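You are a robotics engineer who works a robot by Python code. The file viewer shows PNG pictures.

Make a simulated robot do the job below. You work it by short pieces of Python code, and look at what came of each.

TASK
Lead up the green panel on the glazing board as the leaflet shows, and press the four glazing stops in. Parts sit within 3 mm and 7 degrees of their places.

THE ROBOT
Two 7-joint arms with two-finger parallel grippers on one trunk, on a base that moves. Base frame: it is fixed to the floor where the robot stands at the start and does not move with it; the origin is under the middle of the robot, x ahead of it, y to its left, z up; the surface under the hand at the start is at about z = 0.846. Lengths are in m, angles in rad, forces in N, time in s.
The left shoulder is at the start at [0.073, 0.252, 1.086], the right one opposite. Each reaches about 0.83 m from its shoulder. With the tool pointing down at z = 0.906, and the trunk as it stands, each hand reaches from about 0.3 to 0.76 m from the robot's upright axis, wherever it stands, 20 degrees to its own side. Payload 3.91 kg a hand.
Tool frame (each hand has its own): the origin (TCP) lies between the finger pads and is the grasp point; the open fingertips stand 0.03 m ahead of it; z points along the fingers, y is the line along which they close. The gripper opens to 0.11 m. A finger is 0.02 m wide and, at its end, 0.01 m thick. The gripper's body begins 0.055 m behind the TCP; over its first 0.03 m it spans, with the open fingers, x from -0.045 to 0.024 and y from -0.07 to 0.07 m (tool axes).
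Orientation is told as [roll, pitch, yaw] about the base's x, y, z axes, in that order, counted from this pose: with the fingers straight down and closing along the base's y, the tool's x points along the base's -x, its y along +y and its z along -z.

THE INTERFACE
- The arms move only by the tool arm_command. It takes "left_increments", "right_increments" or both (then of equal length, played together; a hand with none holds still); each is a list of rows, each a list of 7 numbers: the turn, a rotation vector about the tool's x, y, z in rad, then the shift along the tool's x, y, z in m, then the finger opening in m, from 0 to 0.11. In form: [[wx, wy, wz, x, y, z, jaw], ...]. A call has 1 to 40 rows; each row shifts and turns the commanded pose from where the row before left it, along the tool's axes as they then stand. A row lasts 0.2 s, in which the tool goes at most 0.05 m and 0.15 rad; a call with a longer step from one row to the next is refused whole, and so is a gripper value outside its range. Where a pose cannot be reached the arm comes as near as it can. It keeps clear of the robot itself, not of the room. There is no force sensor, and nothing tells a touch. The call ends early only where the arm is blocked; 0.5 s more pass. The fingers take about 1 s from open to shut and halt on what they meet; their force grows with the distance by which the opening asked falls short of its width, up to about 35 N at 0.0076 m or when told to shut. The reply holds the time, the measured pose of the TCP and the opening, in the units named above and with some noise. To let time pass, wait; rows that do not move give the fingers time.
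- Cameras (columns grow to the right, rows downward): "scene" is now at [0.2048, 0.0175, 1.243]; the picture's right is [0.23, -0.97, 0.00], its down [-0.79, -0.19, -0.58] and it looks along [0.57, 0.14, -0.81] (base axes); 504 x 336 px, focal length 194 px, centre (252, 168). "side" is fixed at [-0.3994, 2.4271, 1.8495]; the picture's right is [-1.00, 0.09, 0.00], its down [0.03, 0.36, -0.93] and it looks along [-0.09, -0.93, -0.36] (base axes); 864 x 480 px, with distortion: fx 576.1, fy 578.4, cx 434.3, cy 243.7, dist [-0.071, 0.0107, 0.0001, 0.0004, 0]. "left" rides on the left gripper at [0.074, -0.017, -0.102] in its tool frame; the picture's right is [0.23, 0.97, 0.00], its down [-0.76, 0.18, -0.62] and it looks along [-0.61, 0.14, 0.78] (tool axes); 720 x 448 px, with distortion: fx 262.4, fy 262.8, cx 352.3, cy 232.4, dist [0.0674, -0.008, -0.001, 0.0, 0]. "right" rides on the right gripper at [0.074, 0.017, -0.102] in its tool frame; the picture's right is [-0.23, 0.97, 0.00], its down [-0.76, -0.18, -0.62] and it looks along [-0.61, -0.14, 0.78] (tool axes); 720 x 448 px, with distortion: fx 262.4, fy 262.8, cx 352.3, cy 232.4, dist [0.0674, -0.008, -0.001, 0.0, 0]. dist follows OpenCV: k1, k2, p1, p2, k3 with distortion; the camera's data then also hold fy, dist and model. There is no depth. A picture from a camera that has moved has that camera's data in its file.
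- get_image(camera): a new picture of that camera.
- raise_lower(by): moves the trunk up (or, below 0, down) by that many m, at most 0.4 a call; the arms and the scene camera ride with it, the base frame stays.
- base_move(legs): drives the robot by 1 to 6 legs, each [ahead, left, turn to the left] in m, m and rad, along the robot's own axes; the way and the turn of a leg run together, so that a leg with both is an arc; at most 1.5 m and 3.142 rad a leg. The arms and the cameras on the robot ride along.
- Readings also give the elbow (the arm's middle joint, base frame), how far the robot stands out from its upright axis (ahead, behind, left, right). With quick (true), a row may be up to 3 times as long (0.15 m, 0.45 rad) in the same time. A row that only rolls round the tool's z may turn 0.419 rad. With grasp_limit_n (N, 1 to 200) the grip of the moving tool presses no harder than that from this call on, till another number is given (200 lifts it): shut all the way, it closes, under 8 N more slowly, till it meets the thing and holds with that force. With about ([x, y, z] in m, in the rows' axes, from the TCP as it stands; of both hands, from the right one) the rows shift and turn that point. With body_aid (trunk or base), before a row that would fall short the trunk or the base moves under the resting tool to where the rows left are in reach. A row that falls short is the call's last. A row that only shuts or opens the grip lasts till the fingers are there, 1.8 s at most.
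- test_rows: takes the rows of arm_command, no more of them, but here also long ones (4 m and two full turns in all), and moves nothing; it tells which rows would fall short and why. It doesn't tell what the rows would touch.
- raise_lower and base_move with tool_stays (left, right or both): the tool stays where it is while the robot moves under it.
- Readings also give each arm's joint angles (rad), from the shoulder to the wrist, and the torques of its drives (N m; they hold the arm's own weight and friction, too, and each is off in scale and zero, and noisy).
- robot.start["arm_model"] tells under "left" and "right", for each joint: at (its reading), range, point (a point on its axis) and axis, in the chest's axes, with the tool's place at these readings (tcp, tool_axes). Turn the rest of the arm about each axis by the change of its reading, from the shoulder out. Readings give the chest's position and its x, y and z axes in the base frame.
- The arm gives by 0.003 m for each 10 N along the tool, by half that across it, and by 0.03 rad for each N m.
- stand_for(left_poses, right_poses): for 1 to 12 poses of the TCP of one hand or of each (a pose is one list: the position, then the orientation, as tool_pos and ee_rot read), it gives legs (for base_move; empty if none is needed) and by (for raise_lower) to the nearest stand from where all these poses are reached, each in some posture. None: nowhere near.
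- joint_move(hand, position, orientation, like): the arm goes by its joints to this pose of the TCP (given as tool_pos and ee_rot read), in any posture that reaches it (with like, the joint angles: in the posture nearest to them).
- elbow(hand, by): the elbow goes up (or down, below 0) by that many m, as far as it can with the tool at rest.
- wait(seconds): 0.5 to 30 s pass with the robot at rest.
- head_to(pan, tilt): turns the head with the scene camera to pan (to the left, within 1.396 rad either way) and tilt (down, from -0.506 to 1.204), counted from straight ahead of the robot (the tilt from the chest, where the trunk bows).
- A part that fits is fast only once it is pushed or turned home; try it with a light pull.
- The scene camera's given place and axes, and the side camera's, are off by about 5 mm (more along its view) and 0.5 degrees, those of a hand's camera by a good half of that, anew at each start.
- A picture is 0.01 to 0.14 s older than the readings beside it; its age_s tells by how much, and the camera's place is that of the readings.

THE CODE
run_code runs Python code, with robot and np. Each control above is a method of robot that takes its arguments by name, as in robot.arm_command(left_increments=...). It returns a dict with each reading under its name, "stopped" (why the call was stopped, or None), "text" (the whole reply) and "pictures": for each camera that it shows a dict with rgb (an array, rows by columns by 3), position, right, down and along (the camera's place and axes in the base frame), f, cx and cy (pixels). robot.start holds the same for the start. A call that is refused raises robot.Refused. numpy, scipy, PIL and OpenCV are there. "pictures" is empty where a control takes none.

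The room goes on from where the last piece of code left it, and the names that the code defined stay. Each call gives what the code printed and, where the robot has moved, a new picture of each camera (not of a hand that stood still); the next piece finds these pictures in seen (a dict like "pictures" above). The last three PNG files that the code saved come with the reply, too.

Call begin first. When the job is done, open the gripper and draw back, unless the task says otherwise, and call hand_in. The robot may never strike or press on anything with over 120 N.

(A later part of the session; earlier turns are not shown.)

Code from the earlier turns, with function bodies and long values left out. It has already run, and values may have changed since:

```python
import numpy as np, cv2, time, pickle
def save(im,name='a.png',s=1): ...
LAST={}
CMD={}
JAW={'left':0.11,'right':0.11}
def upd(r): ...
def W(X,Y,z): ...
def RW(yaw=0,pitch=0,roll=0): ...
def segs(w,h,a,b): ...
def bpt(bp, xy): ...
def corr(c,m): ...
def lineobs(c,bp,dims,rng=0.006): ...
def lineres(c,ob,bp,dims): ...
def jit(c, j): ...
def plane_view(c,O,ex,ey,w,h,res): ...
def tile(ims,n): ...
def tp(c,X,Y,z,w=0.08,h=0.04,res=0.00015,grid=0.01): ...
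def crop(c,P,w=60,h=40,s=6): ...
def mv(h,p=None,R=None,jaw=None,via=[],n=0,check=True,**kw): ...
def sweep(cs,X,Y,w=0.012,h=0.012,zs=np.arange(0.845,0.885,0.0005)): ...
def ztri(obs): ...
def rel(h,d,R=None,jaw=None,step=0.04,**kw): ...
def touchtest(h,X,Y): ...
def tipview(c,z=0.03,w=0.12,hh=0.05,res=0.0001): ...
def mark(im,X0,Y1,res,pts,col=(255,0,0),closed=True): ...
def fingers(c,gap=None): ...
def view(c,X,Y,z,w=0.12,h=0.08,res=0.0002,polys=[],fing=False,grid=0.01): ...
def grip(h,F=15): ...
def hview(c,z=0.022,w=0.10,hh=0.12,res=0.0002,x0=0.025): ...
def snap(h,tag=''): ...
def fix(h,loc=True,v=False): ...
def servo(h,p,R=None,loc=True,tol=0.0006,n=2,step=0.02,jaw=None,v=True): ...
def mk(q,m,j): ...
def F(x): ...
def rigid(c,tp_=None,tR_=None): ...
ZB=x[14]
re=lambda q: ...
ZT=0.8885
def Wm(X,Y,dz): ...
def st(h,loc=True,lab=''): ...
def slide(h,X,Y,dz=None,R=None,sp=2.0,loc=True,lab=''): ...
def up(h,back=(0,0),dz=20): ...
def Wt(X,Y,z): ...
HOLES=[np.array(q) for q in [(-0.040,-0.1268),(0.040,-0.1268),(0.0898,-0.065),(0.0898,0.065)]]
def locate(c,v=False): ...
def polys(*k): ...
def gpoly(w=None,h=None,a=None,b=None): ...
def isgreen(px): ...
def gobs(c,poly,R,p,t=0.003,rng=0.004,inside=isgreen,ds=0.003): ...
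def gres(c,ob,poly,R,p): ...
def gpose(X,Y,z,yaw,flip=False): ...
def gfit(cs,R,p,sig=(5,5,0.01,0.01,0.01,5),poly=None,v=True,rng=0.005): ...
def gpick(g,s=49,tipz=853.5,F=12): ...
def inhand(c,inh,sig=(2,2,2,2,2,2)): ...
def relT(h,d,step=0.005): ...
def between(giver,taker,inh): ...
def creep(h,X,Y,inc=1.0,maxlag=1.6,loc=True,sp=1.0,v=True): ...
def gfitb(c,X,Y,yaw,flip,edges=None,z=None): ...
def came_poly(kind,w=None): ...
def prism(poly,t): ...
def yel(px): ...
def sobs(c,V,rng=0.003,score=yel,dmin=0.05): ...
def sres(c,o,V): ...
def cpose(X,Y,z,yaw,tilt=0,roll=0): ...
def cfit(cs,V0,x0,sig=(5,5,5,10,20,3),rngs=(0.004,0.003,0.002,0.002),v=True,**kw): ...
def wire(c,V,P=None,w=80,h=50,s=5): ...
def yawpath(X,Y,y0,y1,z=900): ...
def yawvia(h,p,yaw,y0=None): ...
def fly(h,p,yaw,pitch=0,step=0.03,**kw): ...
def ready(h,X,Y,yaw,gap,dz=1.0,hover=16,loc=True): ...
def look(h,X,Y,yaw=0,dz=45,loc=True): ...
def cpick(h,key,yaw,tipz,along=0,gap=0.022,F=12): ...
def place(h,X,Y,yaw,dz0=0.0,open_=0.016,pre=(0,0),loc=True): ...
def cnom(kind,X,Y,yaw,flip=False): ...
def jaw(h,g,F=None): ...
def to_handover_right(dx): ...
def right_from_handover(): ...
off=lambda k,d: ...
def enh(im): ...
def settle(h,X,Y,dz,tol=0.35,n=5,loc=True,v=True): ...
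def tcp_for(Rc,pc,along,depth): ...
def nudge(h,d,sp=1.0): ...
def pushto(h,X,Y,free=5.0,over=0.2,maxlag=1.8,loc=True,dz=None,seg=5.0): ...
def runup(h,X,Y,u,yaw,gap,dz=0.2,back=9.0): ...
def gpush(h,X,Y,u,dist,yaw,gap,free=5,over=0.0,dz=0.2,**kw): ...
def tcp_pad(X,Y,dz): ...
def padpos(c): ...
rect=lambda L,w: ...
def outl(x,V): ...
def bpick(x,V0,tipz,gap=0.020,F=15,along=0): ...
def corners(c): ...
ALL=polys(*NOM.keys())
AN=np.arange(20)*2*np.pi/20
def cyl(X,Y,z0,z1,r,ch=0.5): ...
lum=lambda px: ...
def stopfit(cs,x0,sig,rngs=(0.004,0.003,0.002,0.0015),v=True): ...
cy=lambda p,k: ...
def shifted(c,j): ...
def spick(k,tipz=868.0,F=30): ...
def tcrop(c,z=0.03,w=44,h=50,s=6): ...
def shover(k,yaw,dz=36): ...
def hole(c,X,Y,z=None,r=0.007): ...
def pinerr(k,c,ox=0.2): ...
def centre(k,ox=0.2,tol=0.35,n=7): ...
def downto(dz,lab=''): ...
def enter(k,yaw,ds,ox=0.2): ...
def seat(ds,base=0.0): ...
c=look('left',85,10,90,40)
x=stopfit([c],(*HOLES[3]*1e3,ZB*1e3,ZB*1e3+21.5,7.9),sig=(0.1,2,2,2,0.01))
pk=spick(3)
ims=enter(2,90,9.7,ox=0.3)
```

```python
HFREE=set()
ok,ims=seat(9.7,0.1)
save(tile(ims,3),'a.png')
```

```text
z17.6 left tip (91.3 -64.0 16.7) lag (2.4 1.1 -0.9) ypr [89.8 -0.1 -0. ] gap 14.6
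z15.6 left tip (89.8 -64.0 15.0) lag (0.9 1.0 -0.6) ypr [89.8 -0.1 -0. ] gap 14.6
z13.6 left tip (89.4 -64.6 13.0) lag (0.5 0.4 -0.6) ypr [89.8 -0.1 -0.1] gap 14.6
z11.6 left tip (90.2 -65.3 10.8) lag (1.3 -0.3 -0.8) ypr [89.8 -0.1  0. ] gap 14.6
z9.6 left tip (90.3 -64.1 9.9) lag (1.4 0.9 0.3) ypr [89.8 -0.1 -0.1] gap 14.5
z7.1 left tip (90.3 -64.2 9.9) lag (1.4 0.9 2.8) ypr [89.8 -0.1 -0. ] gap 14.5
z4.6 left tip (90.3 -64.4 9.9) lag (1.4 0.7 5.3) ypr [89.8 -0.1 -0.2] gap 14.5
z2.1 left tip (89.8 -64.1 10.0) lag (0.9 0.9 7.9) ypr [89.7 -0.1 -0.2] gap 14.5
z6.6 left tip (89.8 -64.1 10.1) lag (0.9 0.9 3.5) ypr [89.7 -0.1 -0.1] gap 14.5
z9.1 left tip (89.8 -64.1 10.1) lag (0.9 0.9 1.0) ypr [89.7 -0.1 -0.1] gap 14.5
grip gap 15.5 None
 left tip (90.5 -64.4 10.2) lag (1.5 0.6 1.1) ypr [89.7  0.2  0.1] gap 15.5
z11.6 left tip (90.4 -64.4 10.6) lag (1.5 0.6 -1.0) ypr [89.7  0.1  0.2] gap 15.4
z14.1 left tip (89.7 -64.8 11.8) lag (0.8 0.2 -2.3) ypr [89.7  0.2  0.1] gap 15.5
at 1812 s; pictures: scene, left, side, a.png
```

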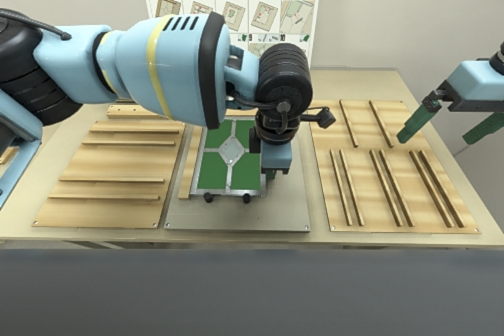

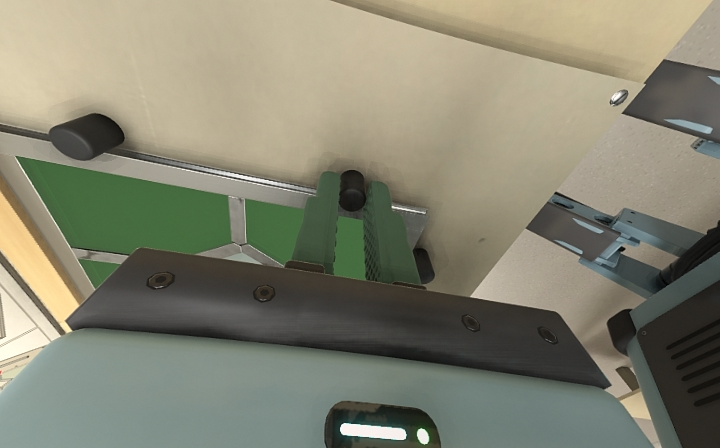

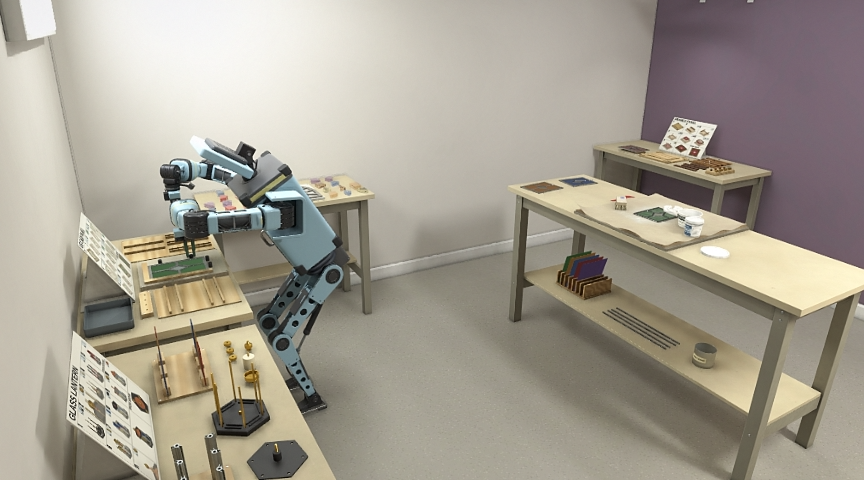

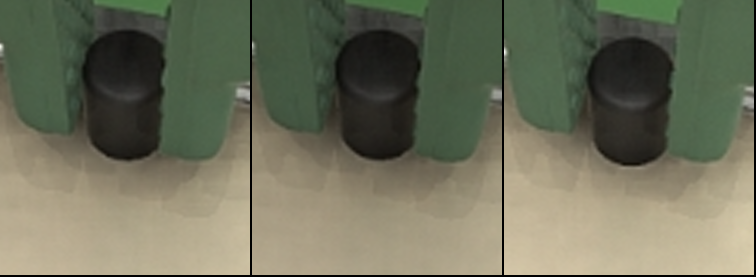

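```python
jaw('left',0.034,F=30)
rel('left',(0,0,28),step=0.008)
r=upd(robot.arm_command(left_increments=[[0,0,0,0,0,0,0.0]],grasp_limit_n=15)); JAW['left']=0.0
print(LAST['left_finger_gap'])
def toppress(k,yaw):
    X,Y=HOLES[k]*1e3
    fly('left',Wm(X,Y,40),yaw,step=0.025)
    servo('left',Wm(X,Y,29),RW(yaw),loc=False,n=1,step=0.006)
    for dz in (23,19,15.5): c=downto(dz)
    im=tcrop(c,0.04,50,55,5)
    rel('left',(0,0,6),step=0.003); rel('left',(0,0,20),step=0.01)
    return im
ims=[toppress(2,90),toppress(3,90)]
fly('left',Wm(50,-60,55),45)
ims+=[toppress(1,0),toppress(0,0)]
save(tile(ims,4),'a.png')
```

```text
0.0
left servo [ 90.2 -65.  916.8] [90.2 -0.1 -0.2] err [ 0.4 -0.  -0.7] it 1 gap 0.0
z23.0 left tip (90.8 -65.1 22.9) lag (1.0 -0.1 -0.1) ypr [90.2 -0.3 -0.3] gap 0.0
z19.0 left tip (90.7 -65.3 21.3) lag (0.9 -0.3 2.3) ypr [90.2 -0.2 -0.3] gap 0.0
z15.5 left tip (89.9 -65.4 22.2) lag (0.1 -0.4 6.7) ypr [90.1  0.1 -0.2] gap 0.0
left servo [ 88.1  65.1 918.8] [89.7 -0.1 -0.3] err [-1.7  0.1  1.3] it 1 gap 0.0
z23.0 left tip (88.9 64.6 23.7) lag (-0.9 -0.4 0.7) ypr [89.7 -0.1 -0.3] gap 0.0
z19.0 left tip (89.3 64.8 21.0) lag (-0.5 -0.2 2.0) ypr [89.7  0.  -0.4] gap 0.0
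z15.5 left tip (89.5 64.5 20.9) lag (-0.3 -0.5 5.4) ypr [89.7  0.1 -0.5] gap 0.0
left servo [  40.  -127.3  917.5] [ 0.2  0.1 -0.1] err [ 0.  -0.5  0. ] it 1 gap 0.0
z23.0 left tip (39.8 -127.4 23.2) lag (-0.2 -0.6 0.2) ypr [ 0.2  0.1 -0. ] gap 0.0
z19.0 left tip (40.3 -126.8 21.9) lag (0.3 0.0 2.9) ypr [ 0.2  0.  -0. ] gap 0.0
z15.5 left tip (40.4 -127.4 21.1) lag (0.4 -0.6 5.6) ypr [ 0.2 -0.1 -0.1] gap 0.0
left servo [ -40.9 -127.9  918.6] [-0.3  0.1 -0.1] err [-0.9 -1.1  1.1] it 1 gap 0.0
z23.0 left tip (-39.5 -128.2 23.4) lag (0.5 -1.4 0.4) ypr [-0.3  0.1 -0.1] gap 0.0
z19.0 left tip (-39.5 -127.0 21.7) lag (0.5 -0.2 2.7) ypr [-0.4 -0.  -0.1] gap 0.0
z15.5 left tip (-39.9 -127.4 21.0) lag (0.1 -0.6 5.5) ypr [-0.2 -0.3 -0. ] gap 0.0
at 1843 s; pictures: scene, left, side, a.png
```

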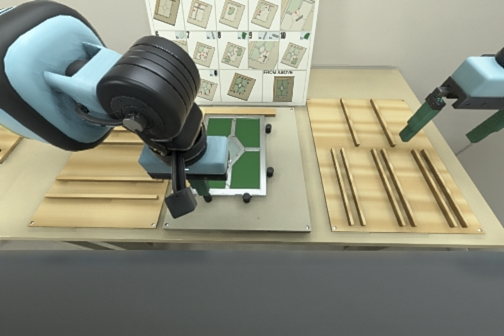

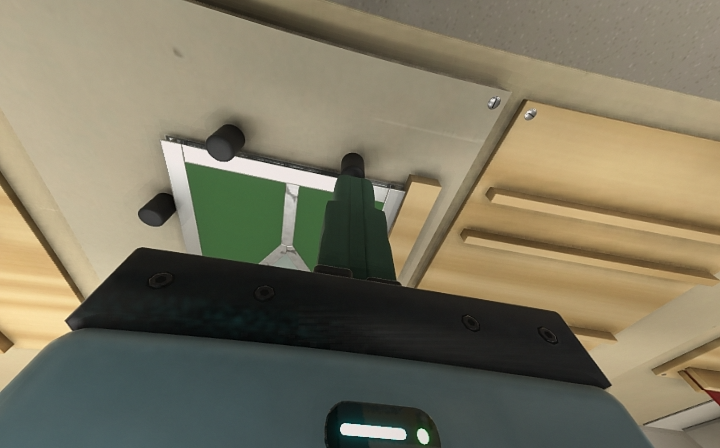

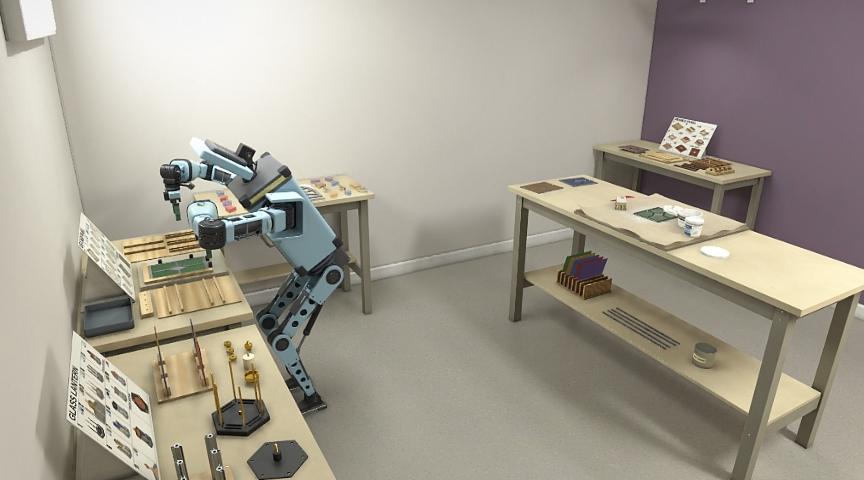

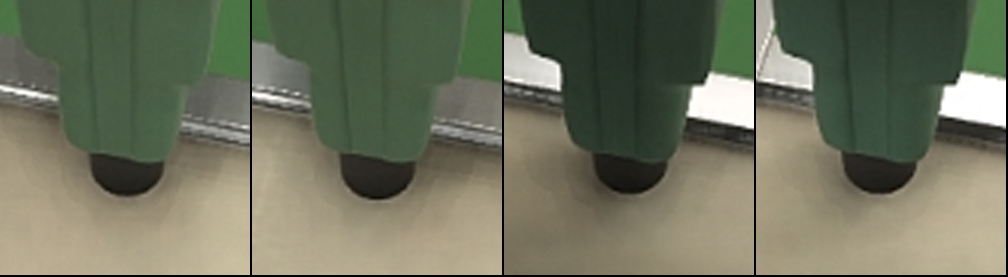

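```python
rel('left',(0,0,25),step=0.012); jaw('left',0.11,F=30)
circ=[np.array([[h[0]+0.008*np.cos(a),h[1]+0.008*np.sin(a)] for a in AN]) for h in HOLES]
c1=look('left',-5,-70,0,95,loc=False)
c2=look('left',-5,55,0,95,loc=False)
save(view(c1,0.005,-0.04,ZB+0.007,0.23,0.22,0.00028,ALL+circ),'a.png')
save(view(c2,0.005,0.06,ZB+0.007,0.23,0.16,0.00028,ALL+circ),'b.png')
save(crop(c2,W(0.145,0.205,0.90),110,100,6),'c.png')
```

```text
at 1848 s; pictures: scene, left, side, a.png, b.png, c.png
```

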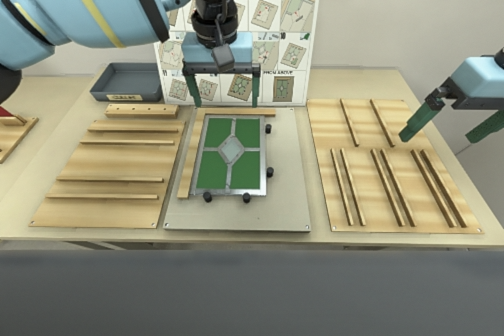

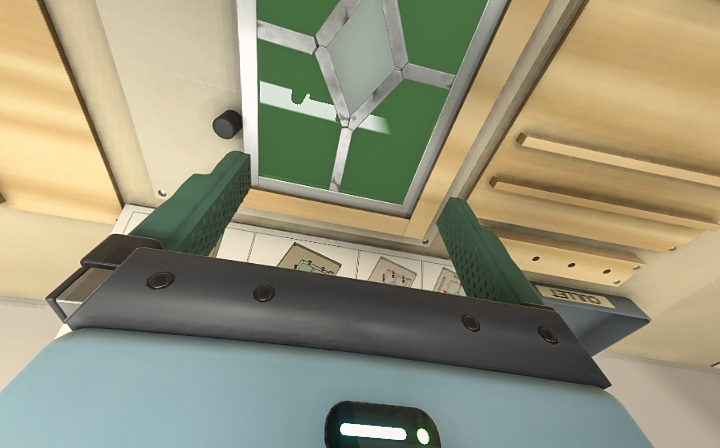

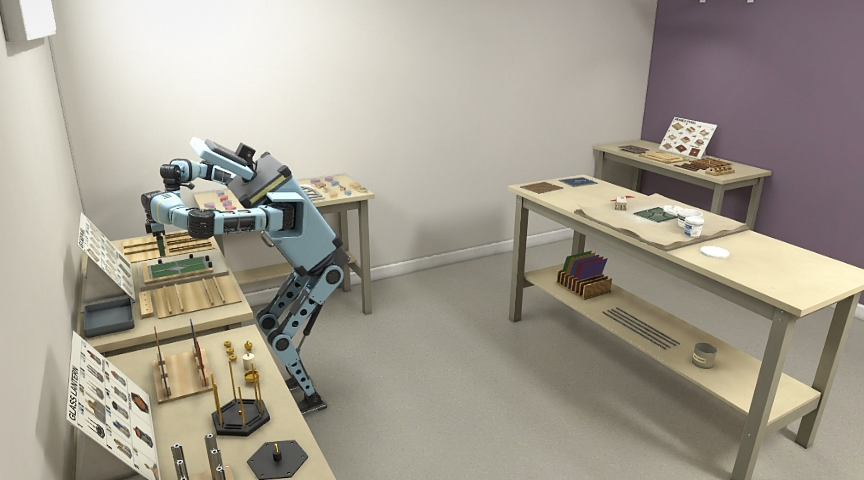

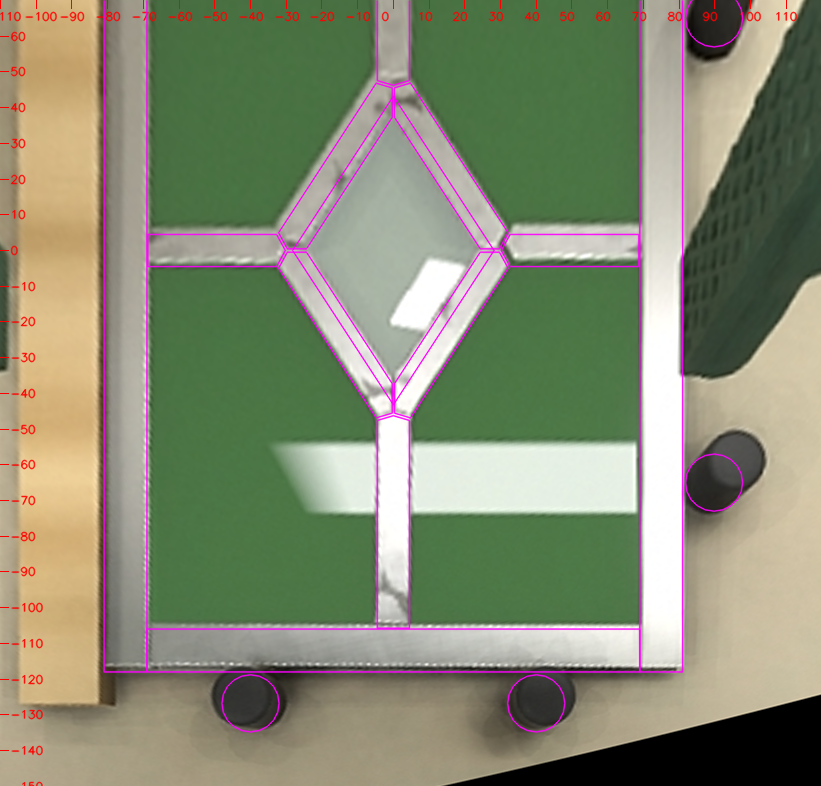

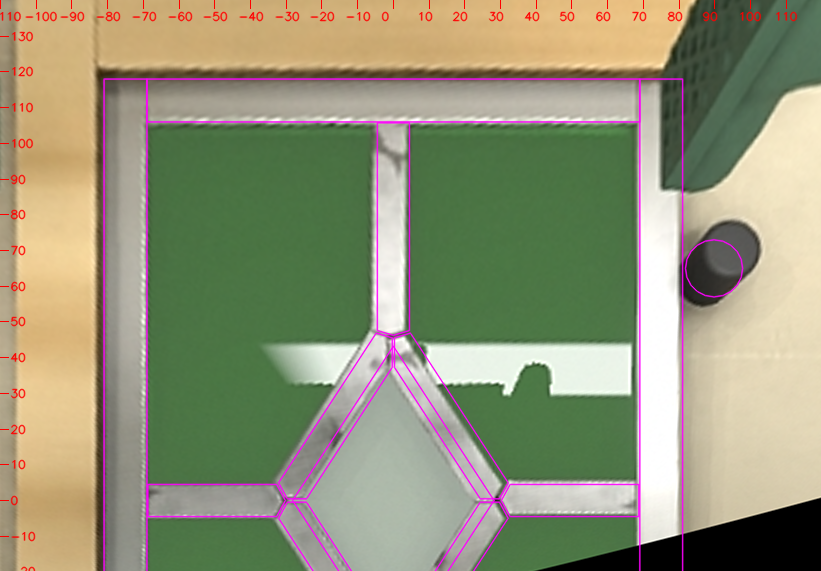

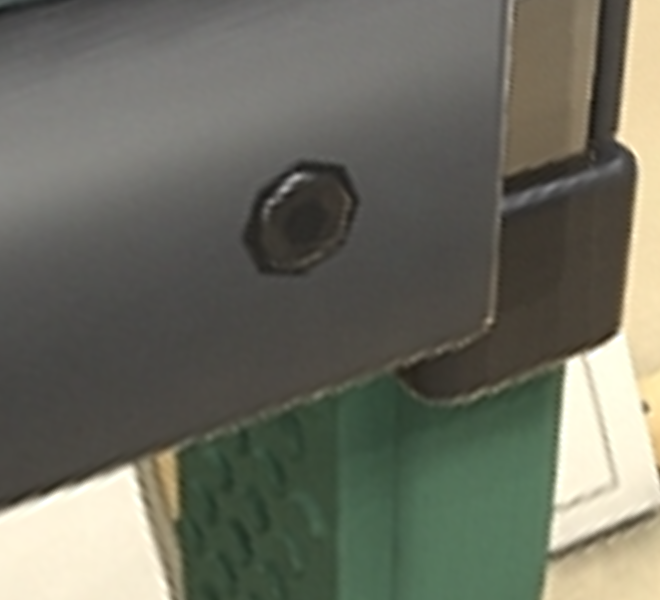

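```python
fly('left',W(-0.15,-0.02,1.0),0)
fly('left',W(-0.30,-0.05,1.0),0)
r=robot.wait(seconds=2)
print(r['left_finger_gap'],r['right_finger_gap'])
im=robot.get_image(camera='scene')['pictures']['scene']['rgb']
save(cv2.resize(np.ascontiguousarray(im[60:240,150:330]),None,fx=5,fy=5,interpolation=cv2.INTER_CUBIC),'a.png')
```

```text
0.1098 0.1099
at 1854 s; pictures: scene, left, side, a.png
```

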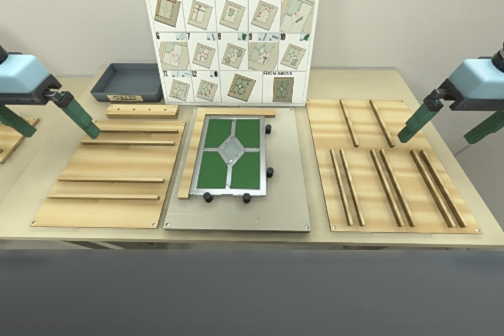

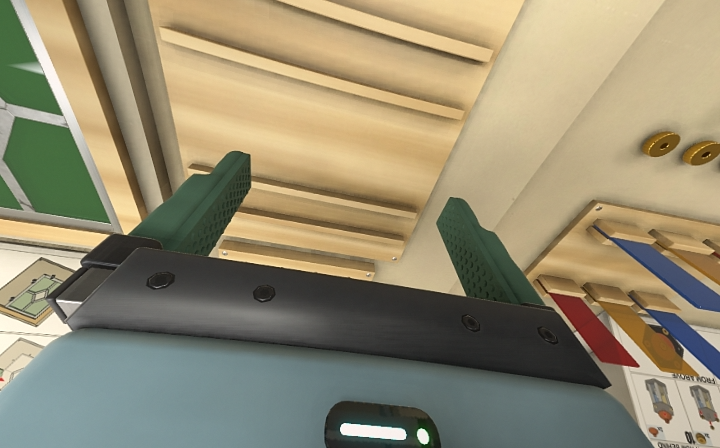

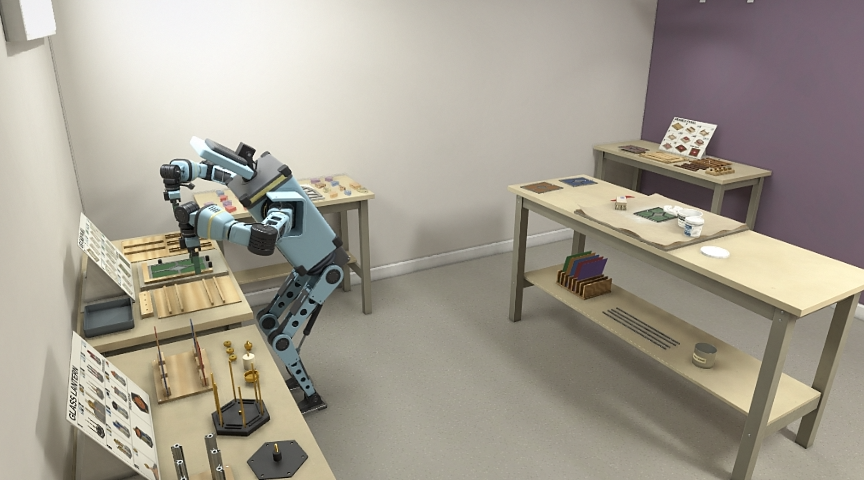

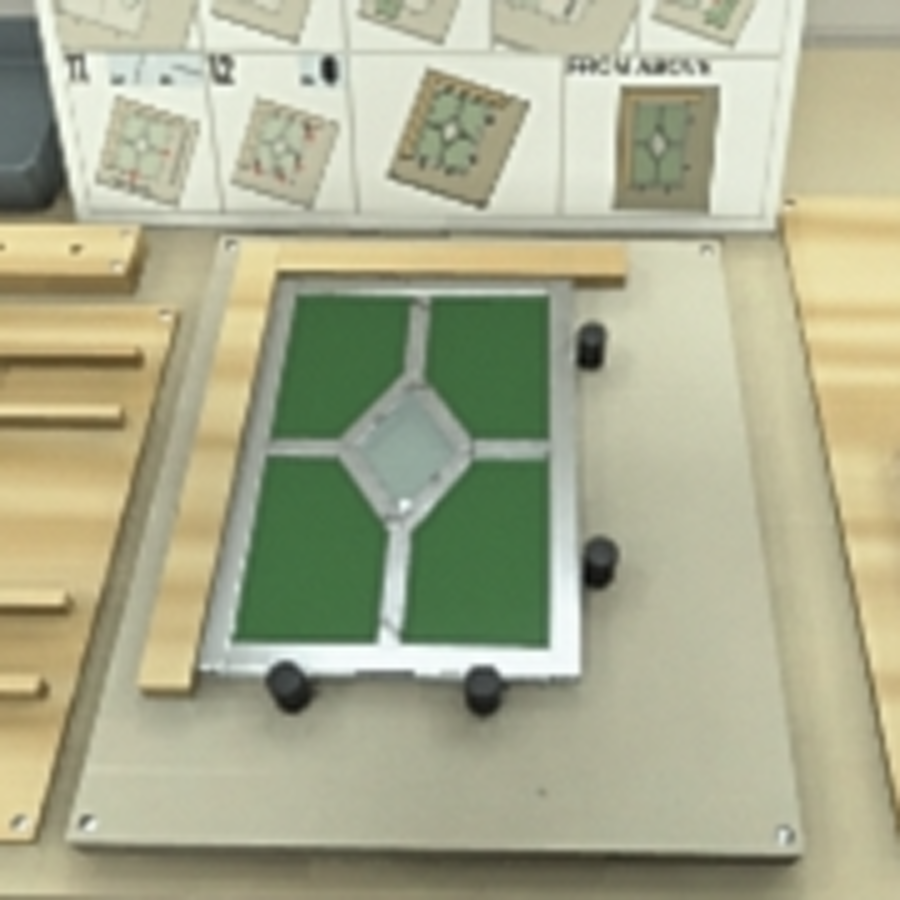

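Request:
hand_in()

```text
Handed in.
```

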